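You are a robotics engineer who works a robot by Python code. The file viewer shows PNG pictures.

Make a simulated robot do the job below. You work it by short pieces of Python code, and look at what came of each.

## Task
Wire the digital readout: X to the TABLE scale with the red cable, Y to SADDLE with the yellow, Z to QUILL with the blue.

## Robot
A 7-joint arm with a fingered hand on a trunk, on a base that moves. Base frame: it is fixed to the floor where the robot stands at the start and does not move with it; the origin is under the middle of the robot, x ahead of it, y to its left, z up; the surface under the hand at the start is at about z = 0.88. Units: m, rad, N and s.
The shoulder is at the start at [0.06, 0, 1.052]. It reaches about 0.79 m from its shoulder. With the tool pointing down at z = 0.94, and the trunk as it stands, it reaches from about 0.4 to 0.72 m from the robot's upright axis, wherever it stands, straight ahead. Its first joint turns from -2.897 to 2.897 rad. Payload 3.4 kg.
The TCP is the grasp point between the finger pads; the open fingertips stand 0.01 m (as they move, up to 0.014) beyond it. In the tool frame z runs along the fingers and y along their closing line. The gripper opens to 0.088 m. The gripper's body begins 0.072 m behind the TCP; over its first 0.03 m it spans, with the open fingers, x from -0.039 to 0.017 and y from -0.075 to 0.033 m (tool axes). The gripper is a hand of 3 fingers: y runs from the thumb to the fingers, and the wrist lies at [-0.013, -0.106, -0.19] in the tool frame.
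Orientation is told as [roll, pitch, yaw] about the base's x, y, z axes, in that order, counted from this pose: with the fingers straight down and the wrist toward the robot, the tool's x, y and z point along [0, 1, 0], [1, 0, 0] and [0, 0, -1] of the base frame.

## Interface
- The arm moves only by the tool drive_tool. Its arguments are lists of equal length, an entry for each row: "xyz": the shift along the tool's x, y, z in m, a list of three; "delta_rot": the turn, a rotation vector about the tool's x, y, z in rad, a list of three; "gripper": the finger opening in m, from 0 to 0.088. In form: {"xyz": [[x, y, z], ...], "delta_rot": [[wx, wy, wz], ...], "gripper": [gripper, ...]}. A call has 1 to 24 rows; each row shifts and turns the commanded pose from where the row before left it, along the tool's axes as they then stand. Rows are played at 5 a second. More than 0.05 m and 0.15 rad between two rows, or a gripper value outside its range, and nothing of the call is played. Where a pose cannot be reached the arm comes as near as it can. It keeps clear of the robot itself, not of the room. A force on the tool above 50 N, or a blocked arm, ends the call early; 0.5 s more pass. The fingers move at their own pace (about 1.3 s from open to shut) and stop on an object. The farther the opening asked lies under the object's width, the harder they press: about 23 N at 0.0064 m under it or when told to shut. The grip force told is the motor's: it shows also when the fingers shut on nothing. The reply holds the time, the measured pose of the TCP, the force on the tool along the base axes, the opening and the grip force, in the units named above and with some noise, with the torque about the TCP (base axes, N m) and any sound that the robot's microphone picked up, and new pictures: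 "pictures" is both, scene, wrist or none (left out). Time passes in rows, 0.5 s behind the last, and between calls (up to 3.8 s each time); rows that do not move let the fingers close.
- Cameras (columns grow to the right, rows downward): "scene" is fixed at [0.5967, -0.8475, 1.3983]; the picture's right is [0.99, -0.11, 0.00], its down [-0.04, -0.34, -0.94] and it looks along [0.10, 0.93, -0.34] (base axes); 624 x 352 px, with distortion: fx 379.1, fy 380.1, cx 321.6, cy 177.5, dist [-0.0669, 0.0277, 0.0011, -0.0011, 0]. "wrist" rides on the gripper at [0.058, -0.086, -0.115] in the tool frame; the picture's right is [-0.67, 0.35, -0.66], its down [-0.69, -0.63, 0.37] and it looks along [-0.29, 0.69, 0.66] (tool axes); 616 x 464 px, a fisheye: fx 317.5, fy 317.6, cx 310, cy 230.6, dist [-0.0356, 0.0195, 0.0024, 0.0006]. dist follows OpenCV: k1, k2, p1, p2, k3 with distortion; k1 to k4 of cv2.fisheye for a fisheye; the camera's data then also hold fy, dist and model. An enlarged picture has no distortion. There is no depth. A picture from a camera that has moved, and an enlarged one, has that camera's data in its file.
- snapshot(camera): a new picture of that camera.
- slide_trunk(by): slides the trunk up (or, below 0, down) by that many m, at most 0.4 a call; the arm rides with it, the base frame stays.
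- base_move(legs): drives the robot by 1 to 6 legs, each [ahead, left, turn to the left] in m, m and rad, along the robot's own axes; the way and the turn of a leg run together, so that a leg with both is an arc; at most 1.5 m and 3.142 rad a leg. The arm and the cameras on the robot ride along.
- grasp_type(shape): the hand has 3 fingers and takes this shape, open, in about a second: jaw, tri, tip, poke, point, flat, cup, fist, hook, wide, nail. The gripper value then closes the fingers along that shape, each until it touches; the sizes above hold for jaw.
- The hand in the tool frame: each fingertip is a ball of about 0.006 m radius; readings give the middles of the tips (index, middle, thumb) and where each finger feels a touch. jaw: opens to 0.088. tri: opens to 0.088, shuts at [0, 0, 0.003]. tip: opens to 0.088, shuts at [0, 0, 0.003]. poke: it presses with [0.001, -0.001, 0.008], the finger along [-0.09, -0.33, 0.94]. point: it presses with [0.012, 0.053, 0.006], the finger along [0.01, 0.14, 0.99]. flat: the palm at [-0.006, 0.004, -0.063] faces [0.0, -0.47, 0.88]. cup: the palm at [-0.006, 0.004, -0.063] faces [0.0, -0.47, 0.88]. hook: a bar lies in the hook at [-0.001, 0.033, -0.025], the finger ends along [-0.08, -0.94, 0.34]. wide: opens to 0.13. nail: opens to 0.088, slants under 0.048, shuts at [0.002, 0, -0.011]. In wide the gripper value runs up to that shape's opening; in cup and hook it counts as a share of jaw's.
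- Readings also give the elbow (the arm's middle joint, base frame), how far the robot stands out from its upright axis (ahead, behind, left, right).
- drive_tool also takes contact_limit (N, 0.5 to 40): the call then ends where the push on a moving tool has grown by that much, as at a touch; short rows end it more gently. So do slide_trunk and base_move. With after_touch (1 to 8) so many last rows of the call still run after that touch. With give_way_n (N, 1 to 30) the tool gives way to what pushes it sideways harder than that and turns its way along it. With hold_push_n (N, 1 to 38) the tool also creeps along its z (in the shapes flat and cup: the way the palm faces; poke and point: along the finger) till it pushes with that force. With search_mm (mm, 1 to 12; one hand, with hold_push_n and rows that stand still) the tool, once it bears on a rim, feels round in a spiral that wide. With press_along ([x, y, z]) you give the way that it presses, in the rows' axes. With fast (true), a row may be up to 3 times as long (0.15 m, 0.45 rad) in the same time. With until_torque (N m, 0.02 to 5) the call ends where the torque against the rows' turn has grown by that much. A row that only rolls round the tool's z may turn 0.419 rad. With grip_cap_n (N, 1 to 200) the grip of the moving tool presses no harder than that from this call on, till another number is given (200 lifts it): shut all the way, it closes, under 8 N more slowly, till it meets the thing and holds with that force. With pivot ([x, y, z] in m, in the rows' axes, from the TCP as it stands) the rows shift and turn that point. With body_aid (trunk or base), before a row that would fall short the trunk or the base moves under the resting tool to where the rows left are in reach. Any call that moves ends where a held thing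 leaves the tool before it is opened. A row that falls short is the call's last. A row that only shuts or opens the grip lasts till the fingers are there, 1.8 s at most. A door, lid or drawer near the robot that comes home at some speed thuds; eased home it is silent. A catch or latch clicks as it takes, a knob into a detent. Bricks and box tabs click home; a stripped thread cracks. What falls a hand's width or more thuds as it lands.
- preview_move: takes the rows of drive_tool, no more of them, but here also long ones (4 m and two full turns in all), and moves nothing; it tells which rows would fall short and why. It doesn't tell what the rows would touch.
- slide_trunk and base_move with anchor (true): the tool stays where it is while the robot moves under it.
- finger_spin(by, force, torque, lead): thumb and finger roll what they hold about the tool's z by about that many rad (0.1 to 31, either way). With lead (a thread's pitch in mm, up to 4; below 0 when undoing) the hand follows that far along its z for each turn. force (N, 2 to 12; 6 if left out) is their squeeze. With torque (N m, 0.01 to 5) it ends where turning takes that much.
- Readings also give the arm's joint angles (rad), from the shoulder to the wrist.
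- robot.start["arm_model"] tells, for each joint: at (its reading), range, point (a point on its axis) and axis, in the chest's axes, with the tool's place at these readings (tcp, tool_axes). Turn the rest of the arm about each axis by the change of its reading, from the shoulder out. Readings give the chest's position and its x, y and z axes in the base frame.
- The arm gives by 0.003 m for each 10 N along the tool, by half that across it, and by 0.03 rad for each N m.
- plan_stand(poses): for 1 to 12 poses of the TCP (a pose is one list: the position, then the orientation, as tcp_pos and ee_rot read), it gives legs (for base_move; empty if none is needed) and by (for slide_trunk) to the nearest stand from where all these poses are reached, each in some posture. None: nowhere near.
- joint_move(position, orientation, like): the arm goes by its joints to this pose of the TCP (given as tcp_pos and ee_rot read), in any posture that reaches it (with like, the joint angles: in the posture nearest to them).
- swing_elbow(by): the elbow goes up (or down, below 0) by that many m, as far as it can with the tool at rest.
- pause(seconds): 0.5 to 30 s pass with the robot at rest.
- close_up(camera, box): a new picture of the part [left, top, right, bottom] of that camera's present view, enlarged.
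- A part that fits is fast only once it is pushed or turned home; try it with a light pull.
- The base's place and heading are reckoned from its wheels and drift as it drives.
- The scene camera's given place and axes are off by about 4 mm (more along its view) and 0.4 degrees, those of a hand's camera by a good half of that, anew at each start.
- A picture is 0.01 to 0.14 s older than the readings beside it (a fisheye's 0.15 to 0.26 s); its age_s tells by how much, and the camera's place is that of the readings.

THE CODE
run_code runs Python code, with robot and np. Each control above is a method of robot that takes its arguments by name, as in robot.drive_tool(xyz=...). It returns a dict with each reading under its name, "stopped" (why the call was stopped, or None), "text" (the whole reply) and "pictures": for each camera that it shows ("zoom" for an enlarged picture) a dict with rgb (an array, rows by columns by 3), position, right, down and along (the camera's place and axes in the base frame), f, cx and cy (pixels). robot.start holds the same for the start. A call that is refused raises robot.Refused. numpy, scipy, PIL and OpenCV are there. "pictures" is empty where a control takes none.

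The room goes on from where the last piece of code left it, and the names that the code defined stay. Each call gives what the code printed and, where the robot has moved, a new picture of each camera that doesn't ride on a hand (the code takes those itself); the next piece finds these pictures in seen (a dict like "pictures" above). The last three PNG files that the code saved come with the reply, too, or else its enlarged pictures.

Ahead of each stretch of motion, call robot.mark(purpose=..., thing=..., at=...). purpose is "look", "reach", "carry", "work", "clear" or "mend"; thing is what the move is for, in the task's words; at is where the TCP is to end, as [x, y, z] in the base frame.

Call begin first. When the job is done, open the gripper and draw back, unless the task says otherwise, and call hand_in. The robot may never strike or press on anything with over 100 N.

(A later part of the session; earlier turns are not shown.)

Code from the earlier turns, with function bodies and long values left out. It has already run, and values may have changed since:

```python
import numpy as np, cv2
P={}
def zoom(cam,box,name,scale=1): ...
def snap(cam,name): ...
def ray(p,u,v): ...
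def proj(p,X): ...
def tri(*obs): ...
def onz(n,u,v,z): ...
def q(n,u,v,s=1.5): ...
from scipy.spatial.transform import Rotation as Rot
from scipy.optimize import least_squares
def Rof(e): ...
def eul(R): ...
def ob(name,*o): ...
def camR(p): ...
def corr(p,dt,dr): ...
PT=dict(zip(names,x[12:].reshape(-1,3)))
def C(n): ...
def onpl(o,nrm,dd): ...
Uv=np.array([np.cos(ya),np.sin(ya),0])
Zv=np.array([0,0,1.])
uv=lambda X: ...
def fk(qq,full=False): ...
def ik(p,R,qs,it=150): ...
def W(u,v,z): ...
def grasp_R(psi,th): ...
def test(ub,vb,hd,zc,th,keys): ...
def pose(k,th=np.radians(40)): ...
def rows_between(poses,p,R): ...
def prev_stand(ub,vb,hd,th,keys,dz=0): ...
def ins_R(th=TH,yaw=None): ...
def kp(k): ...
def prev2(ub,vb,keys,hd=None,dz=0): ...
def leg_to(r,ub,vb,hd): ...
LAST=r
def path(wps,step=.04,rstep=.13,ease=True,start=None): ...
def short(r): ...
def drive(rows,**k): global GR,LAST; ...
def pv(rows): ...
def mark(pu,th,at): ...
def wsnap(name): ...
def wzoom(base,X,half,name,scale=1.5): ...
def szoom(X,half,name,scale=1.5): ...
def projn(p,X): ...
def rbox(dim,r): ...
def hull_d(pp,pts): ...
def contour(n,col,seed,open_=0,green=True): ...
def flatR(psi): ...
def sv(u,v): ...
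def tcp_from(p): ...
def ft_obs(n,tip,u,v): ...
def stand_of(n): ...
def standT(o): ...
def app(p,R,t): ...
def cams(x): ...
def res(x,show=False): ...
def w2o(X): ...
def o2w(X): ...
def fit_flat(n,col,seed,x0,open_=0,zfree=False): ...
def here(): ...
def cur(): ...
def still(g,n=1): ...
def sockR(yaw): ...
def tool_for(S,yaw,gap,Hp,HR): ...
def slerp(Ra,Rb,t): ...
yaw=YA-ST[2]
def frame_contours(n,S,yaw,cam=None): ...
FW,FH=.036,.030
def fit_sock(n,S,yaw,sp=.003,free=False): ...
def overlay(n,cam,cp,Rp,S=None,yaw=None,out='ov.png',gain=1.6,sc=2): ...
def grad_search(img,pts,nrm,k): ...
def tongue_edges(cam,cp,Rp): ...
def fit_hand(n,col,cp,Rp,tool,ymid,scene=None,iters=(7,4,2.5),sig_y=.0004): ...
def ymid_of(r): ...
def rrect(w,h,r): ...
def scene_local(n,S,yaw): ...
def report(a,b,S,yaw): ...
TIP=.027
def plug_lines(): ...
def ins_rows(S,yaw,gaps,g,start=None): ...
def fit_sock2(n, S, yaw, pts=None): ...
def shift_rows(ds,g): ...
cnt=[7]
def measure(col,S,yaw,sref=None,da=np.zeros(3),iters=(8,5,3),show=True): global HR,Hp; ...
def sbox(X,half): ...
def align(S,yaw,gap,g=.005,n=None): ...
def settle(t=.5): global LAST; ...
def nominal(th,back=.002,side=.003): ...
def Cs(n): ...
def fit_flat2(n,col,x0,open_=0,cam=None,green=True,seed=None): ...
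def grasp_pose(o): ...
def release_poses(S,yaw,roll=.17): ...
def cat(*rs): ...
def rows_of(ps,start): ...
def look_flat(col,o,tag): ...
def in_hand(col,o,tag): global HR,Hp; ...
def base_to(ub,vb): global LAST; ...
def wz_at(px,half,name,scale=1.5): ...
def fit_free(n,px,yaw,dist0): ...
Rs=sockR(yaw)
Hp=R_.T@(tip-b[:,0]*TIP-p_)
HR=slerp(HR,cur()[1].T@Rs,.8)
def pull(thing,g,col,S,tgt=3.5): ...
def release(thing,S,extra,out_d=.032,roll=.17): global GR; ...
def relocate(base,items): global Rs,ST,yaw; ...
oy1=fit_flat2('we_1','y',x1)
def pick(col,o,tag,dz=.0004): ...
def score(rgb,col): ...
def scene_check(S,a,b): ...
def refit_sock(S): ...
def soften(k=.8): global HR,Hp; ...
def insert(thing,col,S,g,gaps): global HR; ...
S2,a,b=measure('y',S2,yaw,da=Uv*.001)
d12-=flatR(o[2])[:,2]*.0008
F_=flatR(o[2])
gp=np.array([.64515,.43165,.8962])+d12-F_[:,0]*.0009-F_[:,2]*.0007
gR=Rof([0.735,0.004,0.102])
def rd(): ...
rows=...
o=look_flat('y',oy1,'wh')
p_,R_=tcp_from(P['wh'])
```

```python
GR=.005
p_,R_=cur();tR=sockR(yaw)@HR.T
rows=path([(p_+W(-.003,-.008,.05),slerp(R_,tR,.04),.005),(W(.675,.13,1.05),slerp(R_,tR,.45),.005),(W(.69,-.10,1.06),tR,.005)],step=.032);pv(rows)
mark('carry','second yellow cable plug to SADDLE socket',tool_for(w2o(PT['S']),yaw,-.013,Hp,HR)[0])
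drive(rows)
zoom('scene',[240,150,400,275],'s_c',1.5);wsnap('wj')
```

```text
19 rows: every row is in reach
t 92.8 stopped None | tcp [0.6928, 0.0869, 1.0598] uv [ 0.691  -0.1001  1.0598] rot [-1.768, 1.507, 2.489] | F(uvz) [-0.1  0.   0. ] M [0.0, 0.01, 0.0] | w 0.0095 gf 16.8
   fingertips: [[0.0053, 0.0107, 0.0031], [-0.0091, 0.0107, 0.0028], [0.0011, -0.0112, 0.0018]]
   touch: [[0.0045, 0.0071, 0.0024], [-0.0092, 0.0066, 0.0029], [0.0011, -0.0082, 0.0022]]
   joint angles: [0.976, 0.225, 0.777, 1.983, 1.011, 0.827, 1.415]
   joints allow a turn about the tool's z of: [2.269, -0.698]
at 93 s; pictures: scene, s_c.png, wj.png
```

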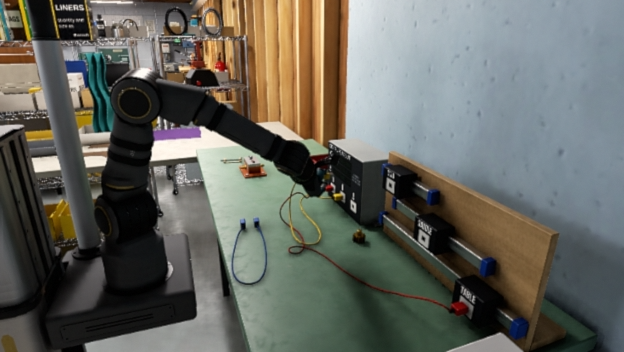

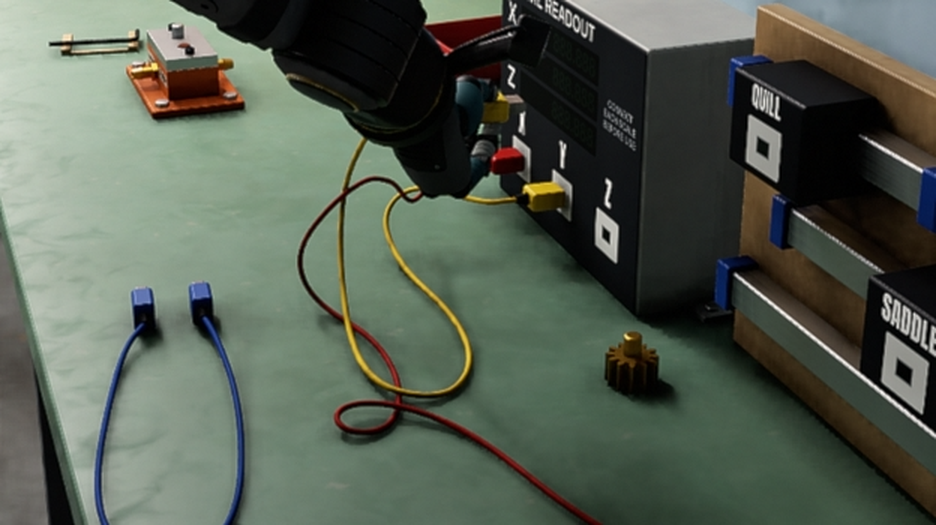

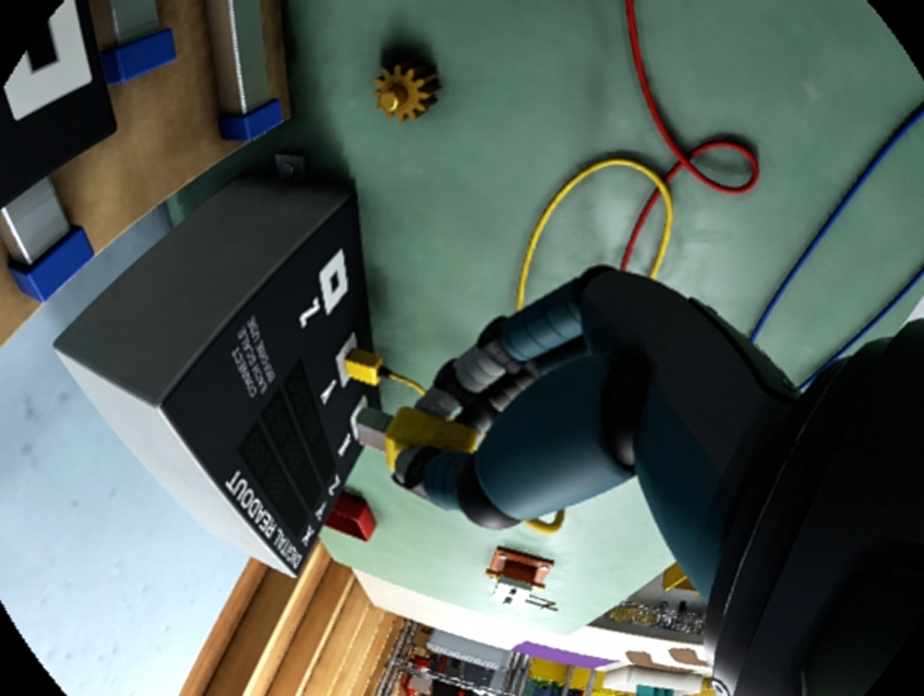

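```python
def prev3(ub,vb,keys):
    x_,y_,h=LAST['robot x, y, heading'];sh=np.array([x_,y_,0])-W(ub,vb,0);ps=[]
    for k in keys:
        if k[0]=='b': p,R=grasp_pose(np.r_[w2o(PT[k])[:2],np.radians(98)]);ps+=[(p+sh+Zv*.08,R),(p+sh,R),(p+sh+Zv*.08,R)]
        else: p,R=tool_for(w2o(PT[k]),yaw,-.022,Hp,HR);ps+=[(p+sh-Uv*.05+Zv*.03,R),(p+sh,R),(p+sh-Uv*.05+Zv*.03,R)]
    xyz,dr=rows_between(ps,*cur());r=robot.preview_move(xyz=xyz,delta_rot=dr,gripper=[.005]*len(xyz));print((ub,vb),keys,r['text'].split('\n')[0])
for ub,vb in[(.12,-.30),(.13,-.32),(.11,-.28)]:
    prev3(ub,vb,['S','b2','Z','b1','Q'])
```

```text
(0.12, -0.3) ['S', 'b2', 'Z', 'b1', 'Q'] every row is in reach
(0.13, -0.32) ['S', 'b2', 'Z', 'b1', 'Q'] every row is in reach
(0.11, -0.28) ['S', 'b2', 'Z', 'b1', 'Q'] every row is in reach
at 93 s; pictures: scene
```

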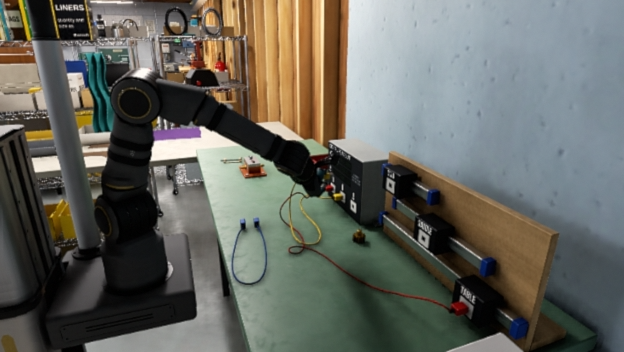

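```python
base_to(.125,-.31)
zoom('scene',[240,150,480,320],'s_c',1.5);wsnap('wk')
```

```text
[-0.030678074406904274, -0.16694499431341653, 0.0]
t 94.5 stopped None | tcp [0.7053, -0.0846, 1.0586] uv [ 0.6575 -0.2688  1.0586] rot [-1.772, 1.508, 2.488] | F(uvz) [-0.1  0.2 -1. ] M [0.03, -0.01, -0.02] | w 0.0101 gf 16.6
   fingertips: [[0.0053, 0.0107, 0.0031], [-0.0091, 0.0107, 0.0028], [0.0011, -0.0112, 0.0018]]
   touch: [[0.0046, 0.0067, 0.0023], [-0.0093, 0.0074, 0.0034], [0.0011, -0.008, 0.0018]]
   joint angles: [0.976, 0.222, 0.777, 1.986, 1.012, 0.829, 1.414]
[0.2053, -0.2711, 0.26] [ 0.126  -0.3159  0.    ] elbow [ 0.2505 -0.3653  1.3006]
at 95 s; pictures: scene, s_c.png, wk.png
```

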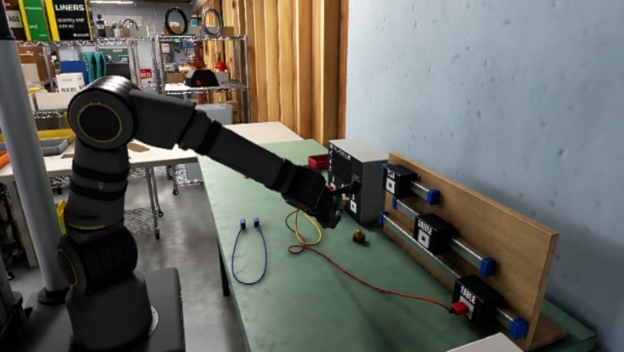

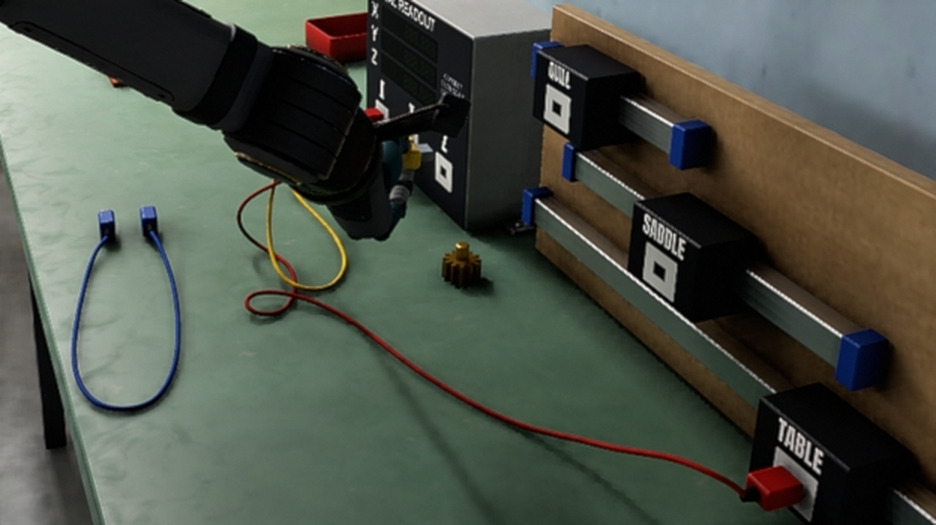

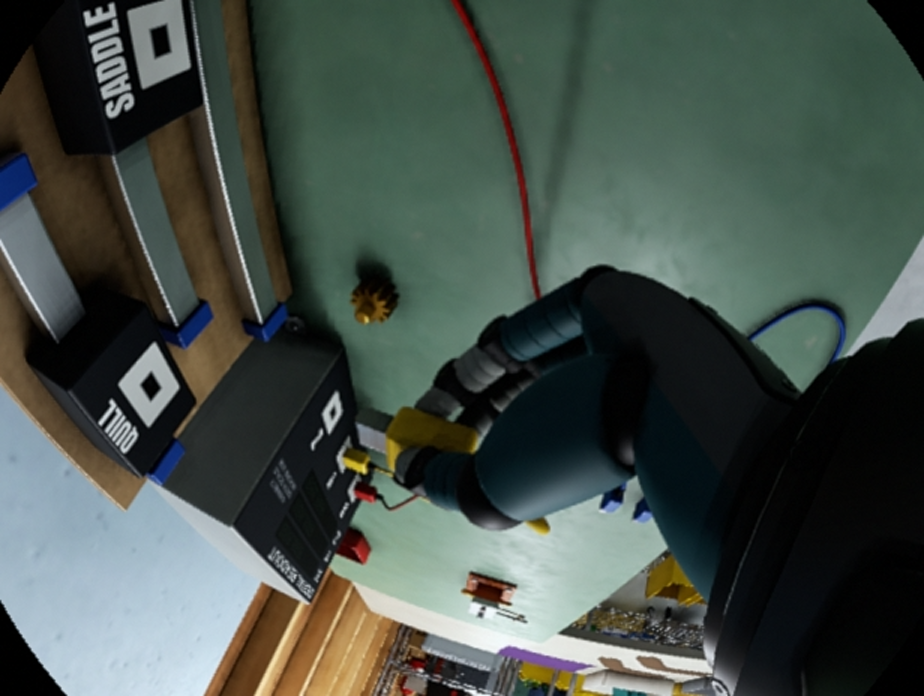

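```python
relocate('wk',[('Q',(151,385),36),('Z',(332,412),22)])
SS=w2o(PT['S']);print(uv(SS),proj(C('wk'),SS)*1.5)
pp,pR=tool_for(SS,yaw,.008,Hp,HR);print(uv(pp))
rows=cat(path([(pp+W(-.03,.012,.012),pR,.005),(pp,pR,.005)],step=.026),still(.005,2));pv(rows)
drive(rows)
zoom('scene',[240,150,480,320],'s_c',1.5)
S1,a,b=measure('y',SS,yaw)
```

```text
stand [ 0.0016 -0.006   0.0176  0.0006] rms mrad 0.37276350951820153
[ 0.8095 -0.3823  0.9946] [162.55144497  43.16891701]
[ 0.773  -0.3868  0.9941]
11 rows: every row is in reach
t 96.8 stopped None | tcp [0.8492, -0.1674, 0.9921] uv [ 0.7743 -0.3868  0.9921] rot [-1.701, 1.499, 2.55] | F(uvz) [ 0.7  0.1 -0.1] M [0.0, -0.02, 0.01] | w 0.0101 gf 16.4
   mean force: [0.32, 0.09, -0.13]
   fingertips: [[0.0053, 0.0107, 0.0031], [-0.0091, 0.0107, 0.0028], [0.0011, -0.0117, 0.0015]]
   touch: [[0.0054, 0.0066, 0.0032], [-0.009, 0.0076, 0.003], [0.0008, -0.0084, 0.0022]]
   joint angles: [0.733, 0.871, 0.503, 1.23, 0.658, 0.963, 1.539]
   joints allow a turn about the tool's z of: [0.698, -1.745]
w27_z sock d(uvz mm) [ 1.6  0.  -1.1] rot [ 0.0012 -0.0001  0.0039]
plug shift [ 0.75 -0.59  0.26] rot deg [ 3.05 -1.4   2.76] edges [-0.0, -0.0, -0.5]
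plug shift [ 0.01 -0.03  0.01] rot deg [ 0.1  -0.01  0.01] edges [-0.1, 0.0, -0.4]
tip rel. hole (along, right, down) mm [-9.    0.78  3.18] rot deg [ 3.15 -1.63  2.6 ]
Hp [-0.0022 -0.      0.0059] tcp uv [ 0.7729 -0.387   0.9909]
at 97 s; pictures: scene, s_c.png, w27.png, ov.png
```

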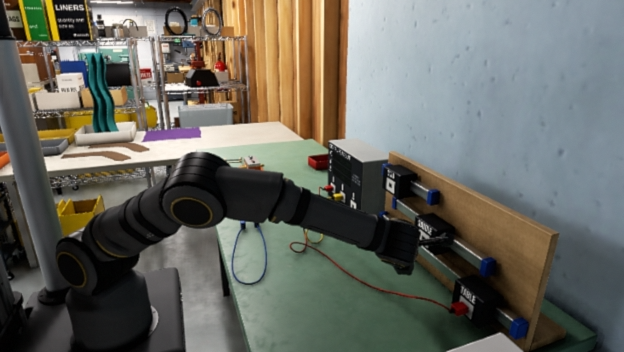

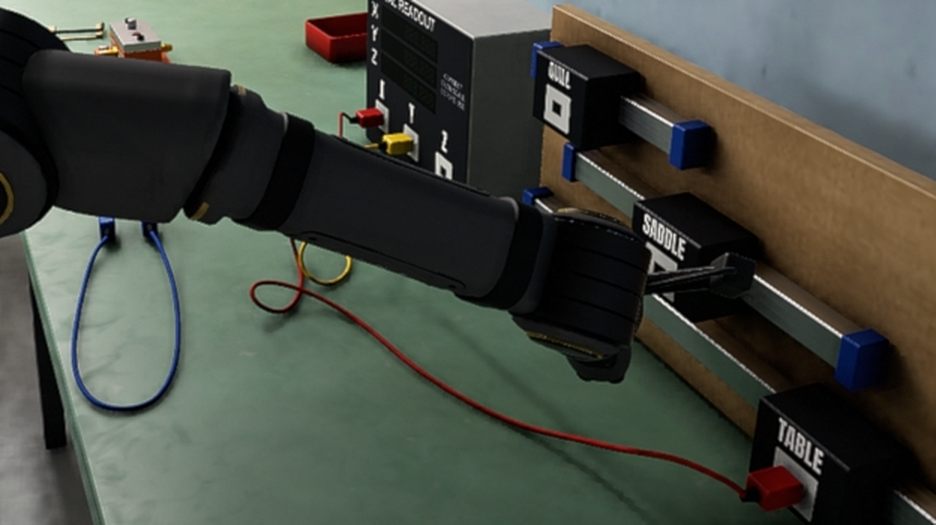

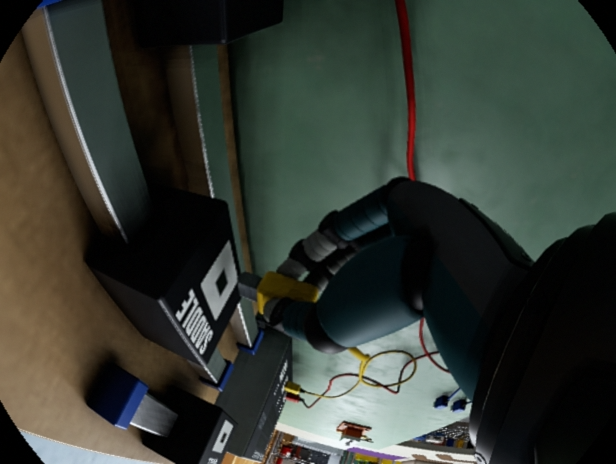

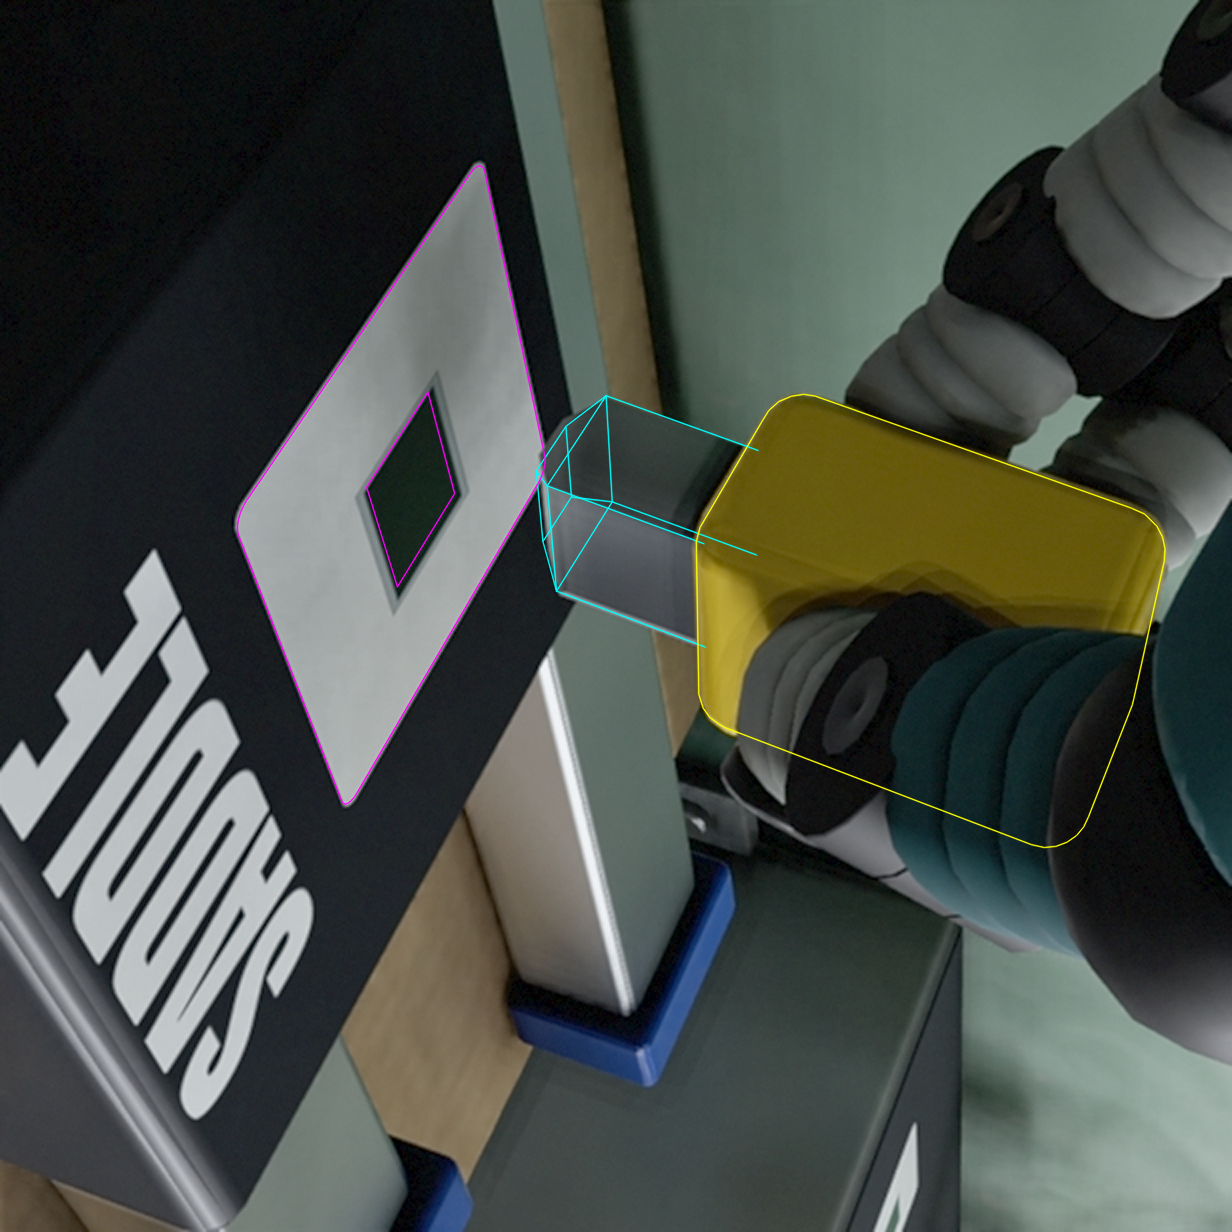

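```python
def refit_sock(S):
    n='w%d_z'%(cnt[0]-1);cam=C(n);co=frame_contours(n,S,yaw)[0];o=np.r_[S,0,0,0]
    dd=lambda o,c:hull_d(projn(cam,rrect(FW,FH,.0015)@(Rot.from_rotvec(o[3:6]).as_matrix()@sockR(yaw)).T+o[:3]),c)
    for th in(5,2.5):
        c=co[np.abs(dd(o,co))<th]
        o=least_squares(lambda o:np.r_[dd(o,c),(o[:3]-S)/.01,o[3:]/.01],o,x_scale=.001).x
    print('refit',(uv(o[:3]-S)*1000).round(2),o[3:].round(4),len(c),len(co),np.percentile(dd(o,c),[5,50,95]).round(2));return o[:3]
S1=refit_sock(S1);report(a,b,S1,yaw)
soften(.85)
mark('work','second yellow cable plug into SADDLE socket',tool_for(S1,yaw,-.013,Hp,HR)[0])
drive(cat(align(S1,yaw,.0025,.005,2),still(.005,2)))
S1,a,b=measure('y',S1,yaw);S1=refit_sock(S1);report(a,b,S1,yaw)
```

```text
refit [ 0.   0.1 -0. ] [0.004  0.0012 0.0053] 88 101 [-0.47 -0.04  0.48]
tip rel. hole (along, right, down) mm [-9.04  0.89  3.14] rot deg [ 3.15 -1.63  2.6 ]
t 97.7 stopped None | tcp [0.8545, -0.1657, 0.9957] uv [ 0.7799 -0.3866  0.9957] rot [-1.032, 1.542, -3.028] | F(uvz) [ 0.  -0.2 -0.4] M [0.01, 0.0, -0.02] | w 0.0101 gf 17.3
   mean force: [-0.08, 0.14, -0.32]
   fingertips: [[0.0053, 0.0107, 0.0031], [-0.0091, 0.0107, 0.0028], [-0.0002, -0.0111, 0.0023]]
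   touch: [[0.0046, 0.0068, 0.0029], [-0.0092, 0.0077, 0.0036], [-0.0004, -0.0076, 0.0019]]
   joint angles: [0.7, 0.888, 0.485, 1.164, 0.618, 0.988, 1.534]
   joints allow a turn about the tool's z of: [0.524, -1.745]
w28_z sock d(uvz mm) [-0.6 -0.8  1.7] rot [ 0.     -0.0004  0.0069]
plug shift [-0.25 -0.37 -0.15] rot deg [ 1.29  0.47 -0.07] edges [-0.0, 0.1, -1.4]
plug shift [ 0.   -0.01  0.  ] rot deg [ 0.04 -0.   -0.01] edges [-0.1, 0.2, -1.4]
tip rel. hole (along, right, down) mm [-2.26 -1.22 -0.92] rot deg [1.24 0.33 0.07]
Hp [-0.0025 -0.0001  0.0059] tcp uv [ 0.7795 -0.3872  0.9959]
refit [ 0.1  0.3 -0.1] [0.002  0.0005 0.0085] 38 101 [-0.33 -0.05  0.63]
tip rel. hole (along, right, down) mm [-2.35 -0.97 -1.04] rot deg [1.24 0.33 0.07]
at 98 s; pictures: scene, w28.png, ov.png
```

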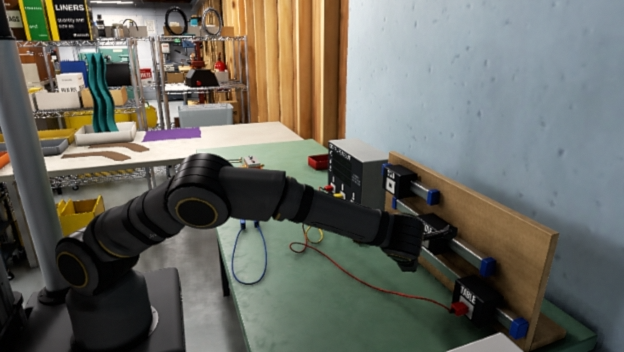

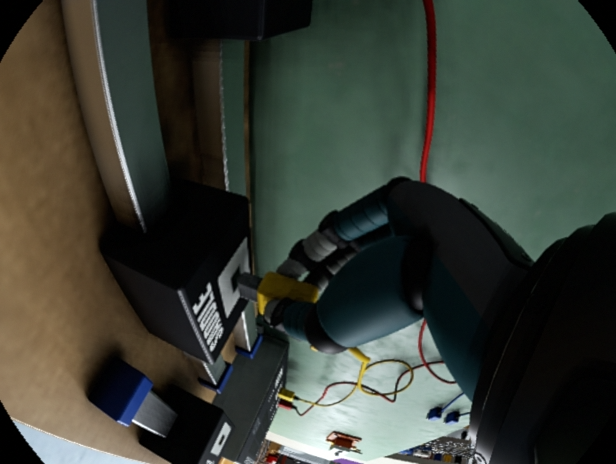

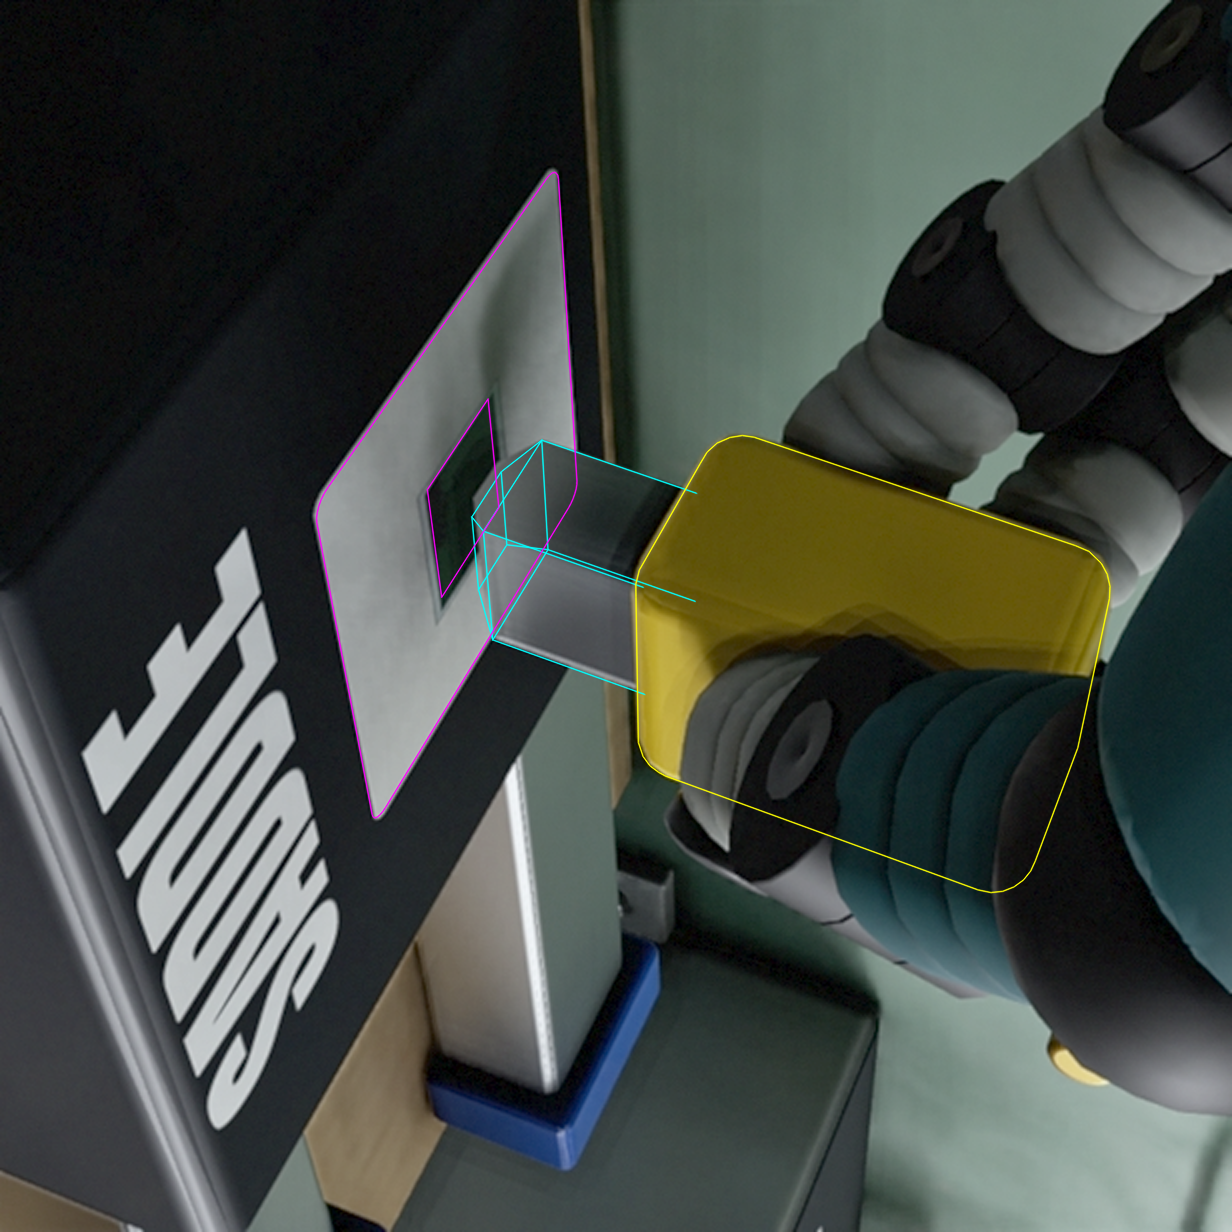

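```python
r,ok=insert('second yellow cable plug into SADDLE socket','y',S1,.005,[.0016,.0008,-.001,-.003,-.005,-.007,-.009,-.011])
S2,a,b=measure('y',S1,yaw,da=-Uv*.002)
```

```text
t 100.0 stopped stopped in row 8: the force on the tool changed by as much as was asked; the commanded pose now lies on the row's line, as far along as the tool got | tcp [0.8639, -0.1636, 0.9944] uv [ 0.7895 -0.3871  0.9944] rot [-0.626, 1.538, -2.617] | F(uvz) [-0.9  0.2  0.4] M [0.01, 0.02, 0.0] | w 0.01 gf 16.9
   fingertips: [[0.0053, 0.0107, 0.0031], [-0.0091, 0.0107, 0.0028], [-0.0002, -0.0111, 0.0023]]
   touch: [[0.0048, 0.0072, 0.0032], [-0.0093, 0.0068, 0.0037], [-0.0005, -0.0092, 0.0016]]
   joint angles: [0.663, 0.927, 0.464, 1.079, 0.595, 1.014, 1.567]
   joints allow a turn about the tool's z of: [0.349, -1.745]
   stopped in row 8: the force on the tool changed by as much as was asked; the commanded pose now lies on the row's line, as far along as the tool got
depth by travel 0.007282056884254207
travel 0.013439865697976781
t 102.1 stopped None | tcp [0.8714, -0.1618, 0.994] uv [ 0.7972 -0.3873  0.994 ] rot [-0.572, 1.539, -2.566] | F(uvz) [-16.3   1.2  -2.7] M [0.08, 0.12, 0.08] | w 0.0116 gf 16.8
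   fingertips: [[0.0055, 0.0104, 0.004], [-0.0084, 0.0118, 0.0036], [-0.0032, -0.0104, 0.001]]
   touch: [[0.0061, 0.0079, 0.003], [-0.0091, 0.0079, 0.0029], [-0.0032, -0.0075, 0.0016]]
   joint angles: [0.634, 0.969, 0.449, 1.004, 0.583, 1.035, 1.592]
   joints allow a turn about the tool's z of: [0.349, -1.745]
w29_z sock d(uvz mm) [ 0.7 -0.2  0.4] rot [0.0001 0.0004 0.0006]
plug shift [-2.27 -1.08  0.57] rot deg [-0.01  2.15 -6.92] edges [1.0, 0.6, -0.8]
plug shift [-0.02  0.02 -0.02] rot deg [-0.1  -0.04 -0.32] edges [0.6, 1.1, -0.6]
tip rel. hole (along, right, down) mm [10.77 -4.28  0.77] rot deg [ 0.08  2.18 -7.22]
Hp [-0.0065  0.0006  0.004 ] tcp uv [ 0.7978 -0.389   0.9942]
at 102 s; pictures: scene, w29.png, ov.png
```

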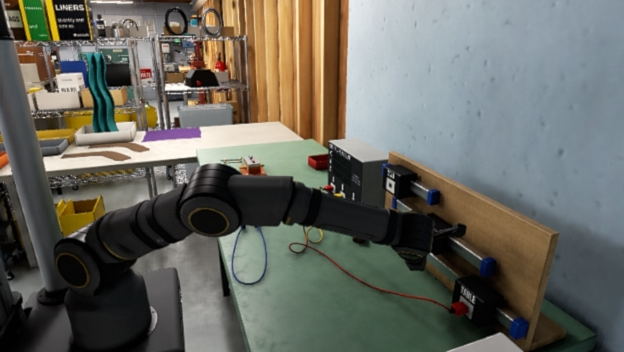

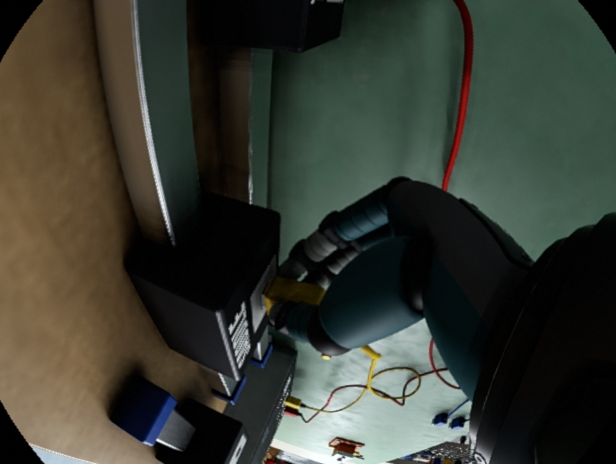

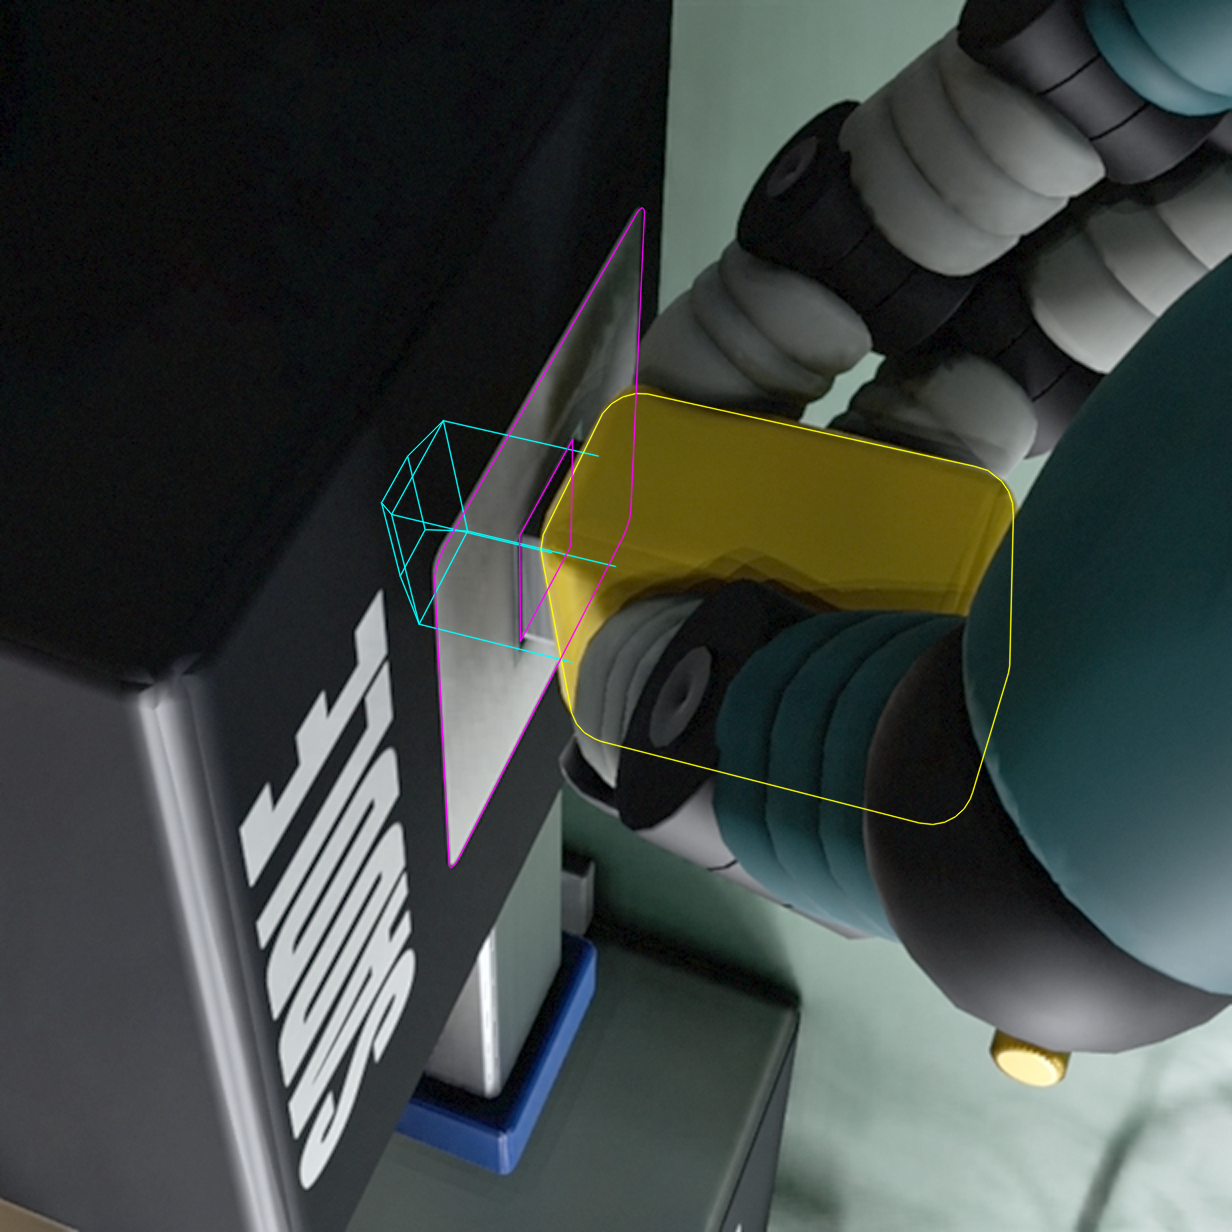

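```python
r=drive(shift_rows([Rs[:,0]*.001-Zv*.0003]*4+[np.zeros(3)],.005),contact_limit=9)
S2,a,b=measure('y',S2,yaw,da=-Uv*.001)
```

```text
t 103.3 stopped None | tcp [0.8746, -0.1633, 0.994] uv [ 0.7999 -0.3896  0.994 ] rot [-0.587, 1.537, -2.58] | F(uvz) [-22.7   0.1  -1. ] M [0.0, 0.08, 0.05] | w 0.0113 gf 16.8
   fingertips: [[0.0044, 0.0097, 0.0032], [-0.0105, 0.0106, 0.0026], [-0.0044, -0.0107, 0.0013]]
   touch: [[0.0054, 0.0078, 0.0056], [-0.0099, 0.0083, 0.0028], [-0.0029, -0.0078, 0.0018]]
   joint angles: [0.623, 0.986, 0.443, 0.972, 0.578, 1.045, 1.6]
   joints allow a turn about the tool's z of: [0.175, -1.745]
w30_z sock d(uvz mm) [ 0.3 -0.7 -0.1] rot [-0.0001  0.0002  0.0029]
plug shift [-0.47  0.03 -0.59] rot deg [0.54 0.74 1.73] edges [1.3, 0.0, -0.4]
plug shift [-0.07  0.02 -0.16] rot deg [ 1.04  1.01 -0.41] edges [1.0, 1.5, 0.4]
tip rel. hole (along, right, down) mm [11.31 -3.51 -0.49] rot deg [ 1.74  3.8  -6.07]
Hp [-0.0076 -0.0001  0.0029] tcp uv [ 0.8002 -0.3897  0.9938]
at 103 s; pictures: scene, w30.png, ov.png
```

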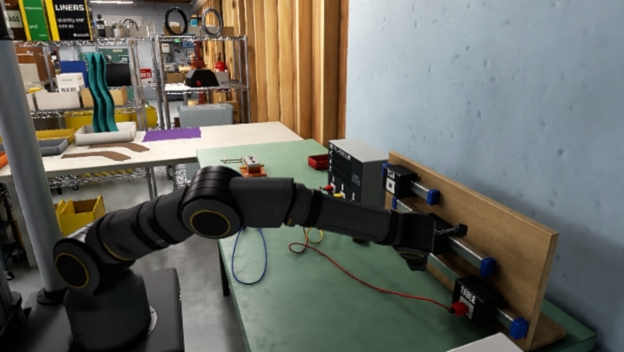

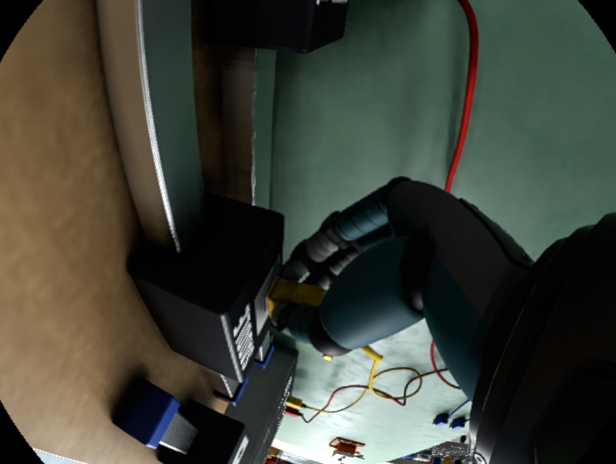

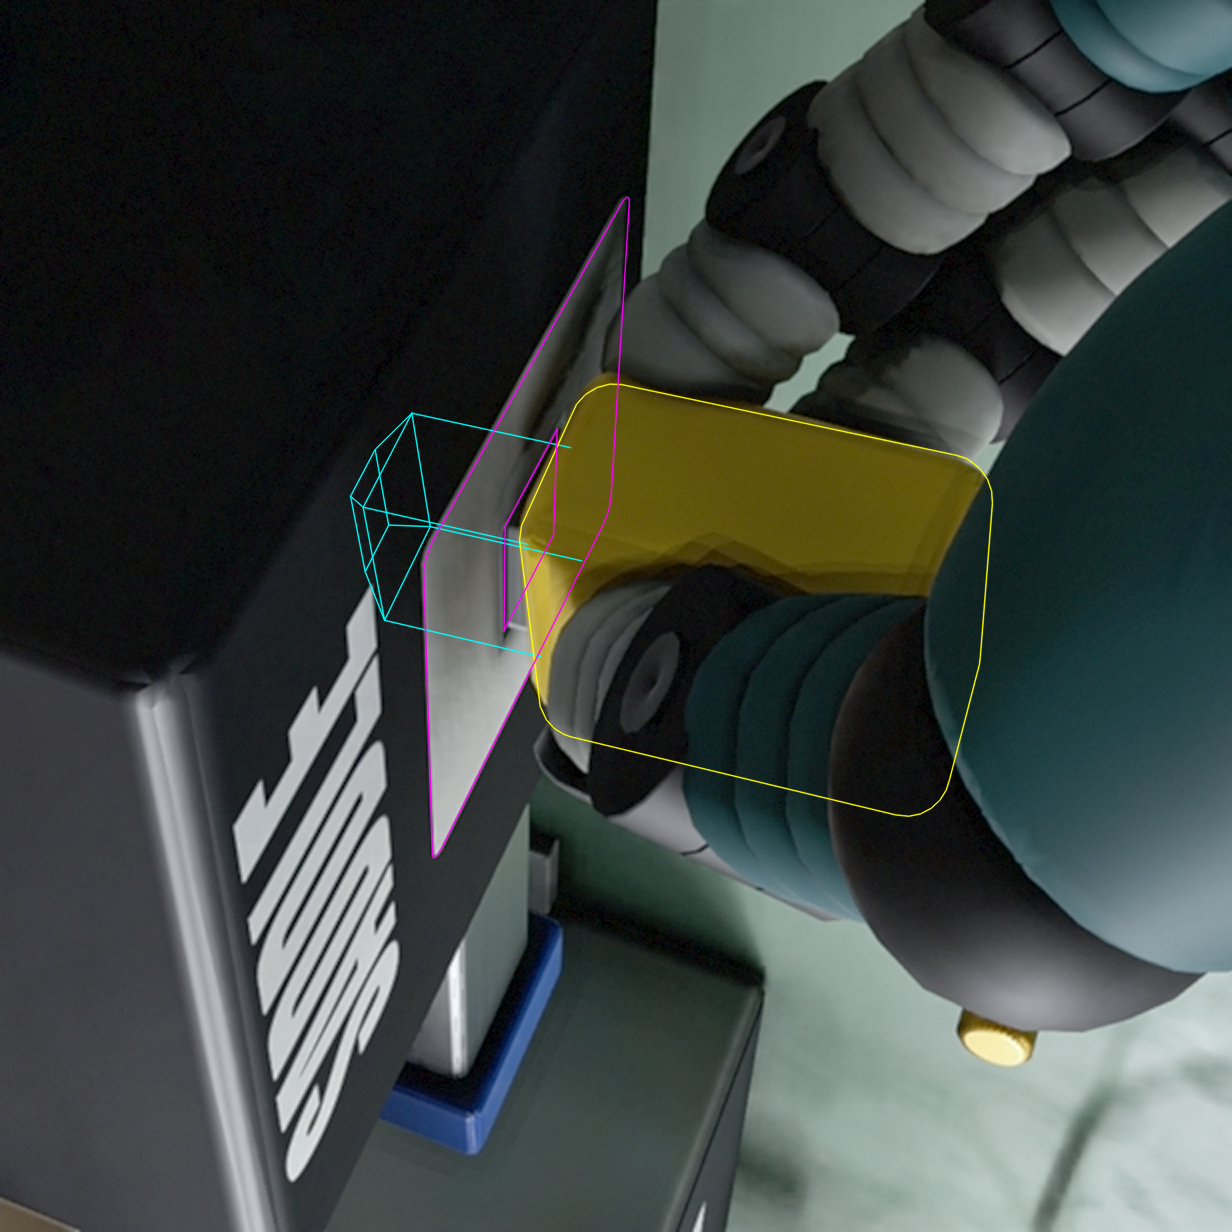

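```python
mark('mend','second yellow cable plug in SADDLE socket',cur()[0]-Rs[:,0]*.008)
A_,Rt_=Rs[:,0],Rs[:,1]
rows=shift_rows([-A_*.005,-A_*.005,-A_*.0025,np.zeros(3),-A_*.0025-Rt_*.0037+Zv*.0003,np.zeros(3),np.zeros(3)],.005);rows['gripper']=[.005,.005,.02,.02,.02,.02,.005]
drive(rows,grip_cap_n=17)
p_,R_=cur();HR=R_.T@Rs;Hp=R_.T@(S2+A_*(.0113-TIP)-p_)
S2,a,b=measure('y',S2,yaw);print('tcp in plug frame',(-HR.T@Hp*1000).round(1))
```

```text
t 106.0 stopped None | tcp [0.8659, -0.1602, 0.9945] uv [ 0.7923 -0.3843  0.9945] rot [-0.446, 1.541, -2.447] | F(uvz) [1.1 0.3 0.1] M [0.0, -0.04, -0.01] | w 0.0091 gf 16.3
   mean force: [0.11, 0.3, -0.05]
   fingertips: [[0.0044, 0.0097, 0.0032], [-0.0097, 0.0113, 0.0043], [-0.0006, -0.0121, 0.0012]]
   touch: [[0.0037, 0.0066, 0.0024], [-0.0096, 0.007, 0.0044], [0.0002, -0.0074, 0.0018]]
   joint angles: [0.654, 0.925, 0.463, 1.087, 0.6, 0.995, 1.566]
   joints allow a turn about the tool's z of: [0.349, -1.745]
w31_z sock d(uvz mm) [-1.3 -0.3 -0.8] rot [ 0.0006 -0.0005  0.005 ]
plug shift [-0.94 -0.05  2.01] rot deg [-0.48  1.65 -2.8 ] edges [0.6, -0.0, -0.4]
plug shift [-0. -0.  0.] rot deg [-0.   -0.02 -0.05] edges [0.6, -0.0, -0.4]
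tip rel. hole (along, right, down) mm [11.56 -1.76  0.42] rot deg [-0.48  1.63 -2.86]
Hp [ 0.0006 -0.0004  0.0034] tcp uv [ 0.7924 -0.3855  0.9929]
tcp in plug frame [-2.7  2.2  0.2]
at 106 s; pictures: scene, w31.png, ov.png
```

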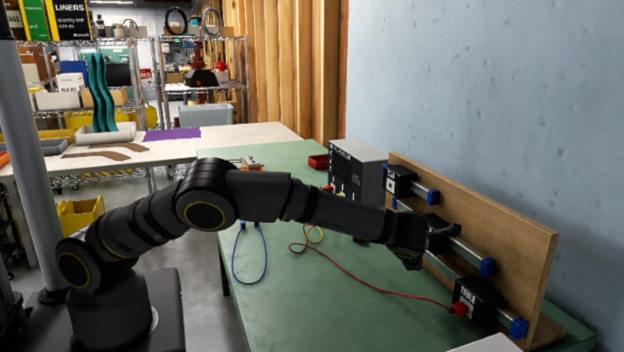

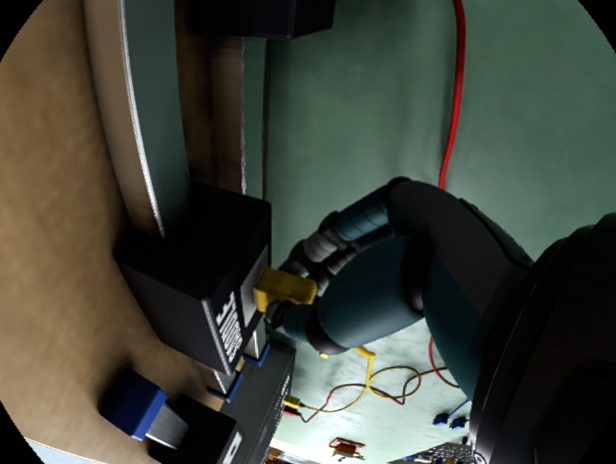

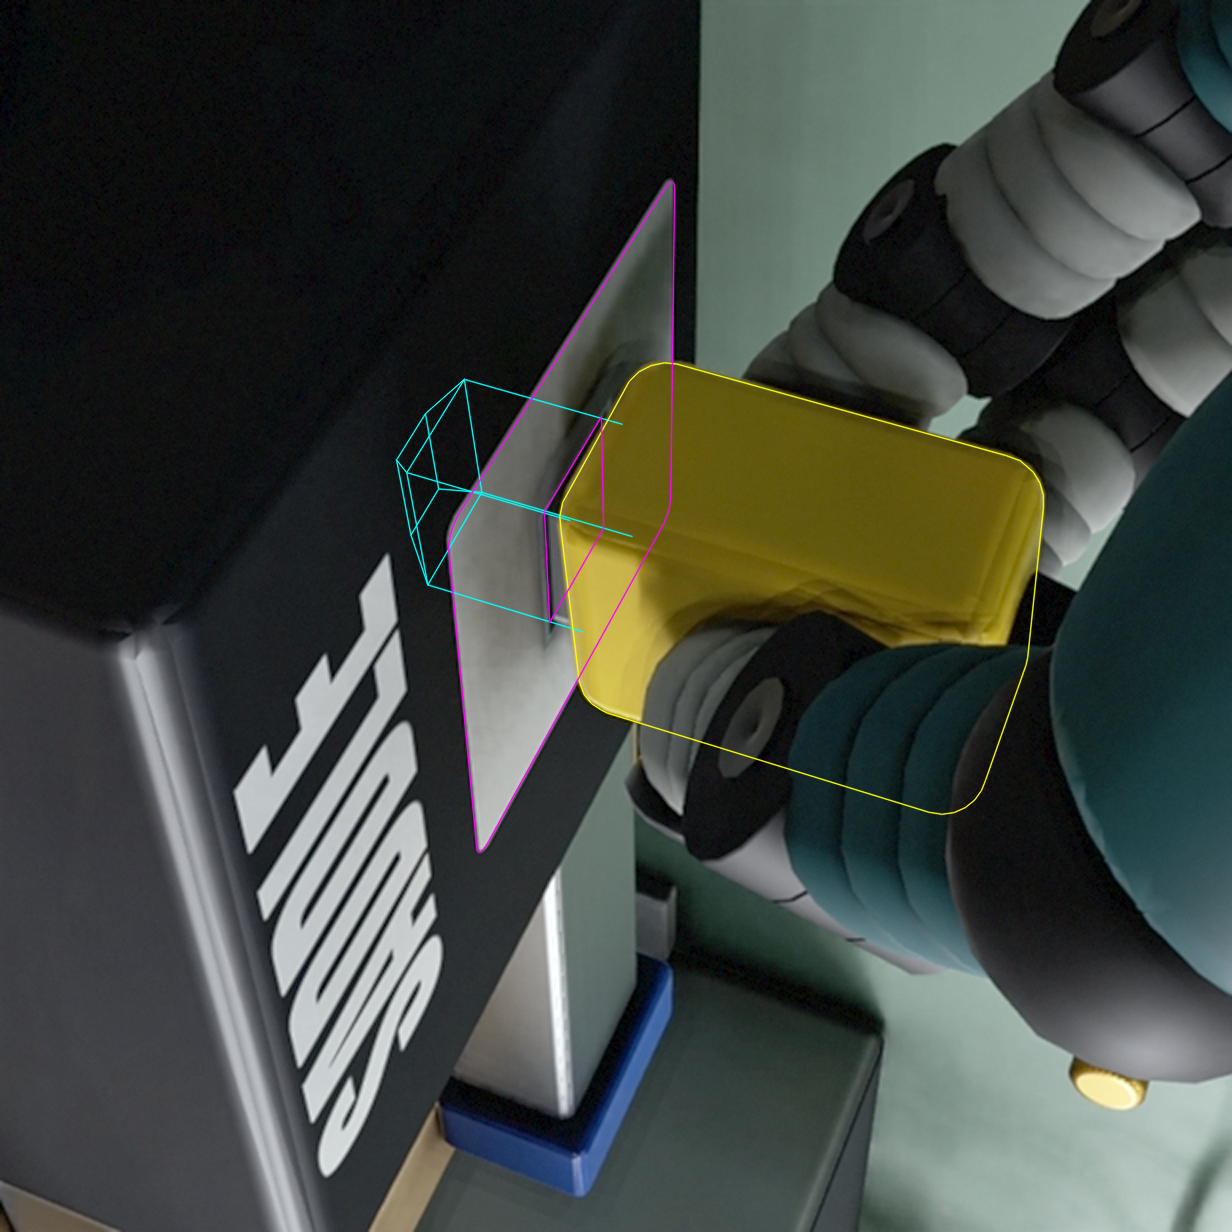

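```python
mark('work','second yellow cable plug into SADDLE socket',cur()[0]+Rs[:,0]*.004)
r=drive(shift_rows([Rs[:,0]*.0015]*8,.005),contact_limit=22)
S2,a,b=measure('y',S2,yaw,da=-Uv*.003)
```

```text
t 107.9 stopped None | tcp [0.8717, -0.1595, 0.9925] uv [ 0.7981 -0.3852  0.9925] rot [-0.601, 1.538, -2.592] | F(uvz) [-18.7   2.1   0.5] M [0.05, 0.07, 0.03] | w 0.0102 gf 17.0
   fingertips: [[0.0053, 0.0092, 0.0033], [-0.0083, 0.0112, 0.0029], [-0.0032, -0.0114, 0.0018]]
   touch: [[0.0042, 0.0063, 0.0025], [-0.0099, 0.0061, 0.0032], [-0.0028, -0.008, 0.0028]]
   joint angles: [0.625, 0.974, 0.447, 0.998, 0.585, 1.033, 1.593]
   joints allow a turn about the tool's z of: [0.349, -1.745]
   heard: snap
w32_z sock d(uvz mm) [ 0.3 -0.4  1.2] rot [0.0002 0.0015 0.0037]
plug shift [ 0.22 -1.62  0.39] rot deg [-0.97  1.05  0.73] edges [0.3, 0.9, -0.3]
plug shift [ 0.01 -0.04  0.03] rot deg [0.05 0.   0.08] edges [0.5, 0.5, -0.2]
tip rel. hole (along, right, down) mm [13.44 -3.89  1.5 ] rot deg [-1.14  2.45 -2.6 ]
Hp [-0.0027  0.0001  0.0029] tcp uv [ 0.7974 -0.3854  0.9931]
at 108 s; pictures: scene, w32.png, ov.png
```

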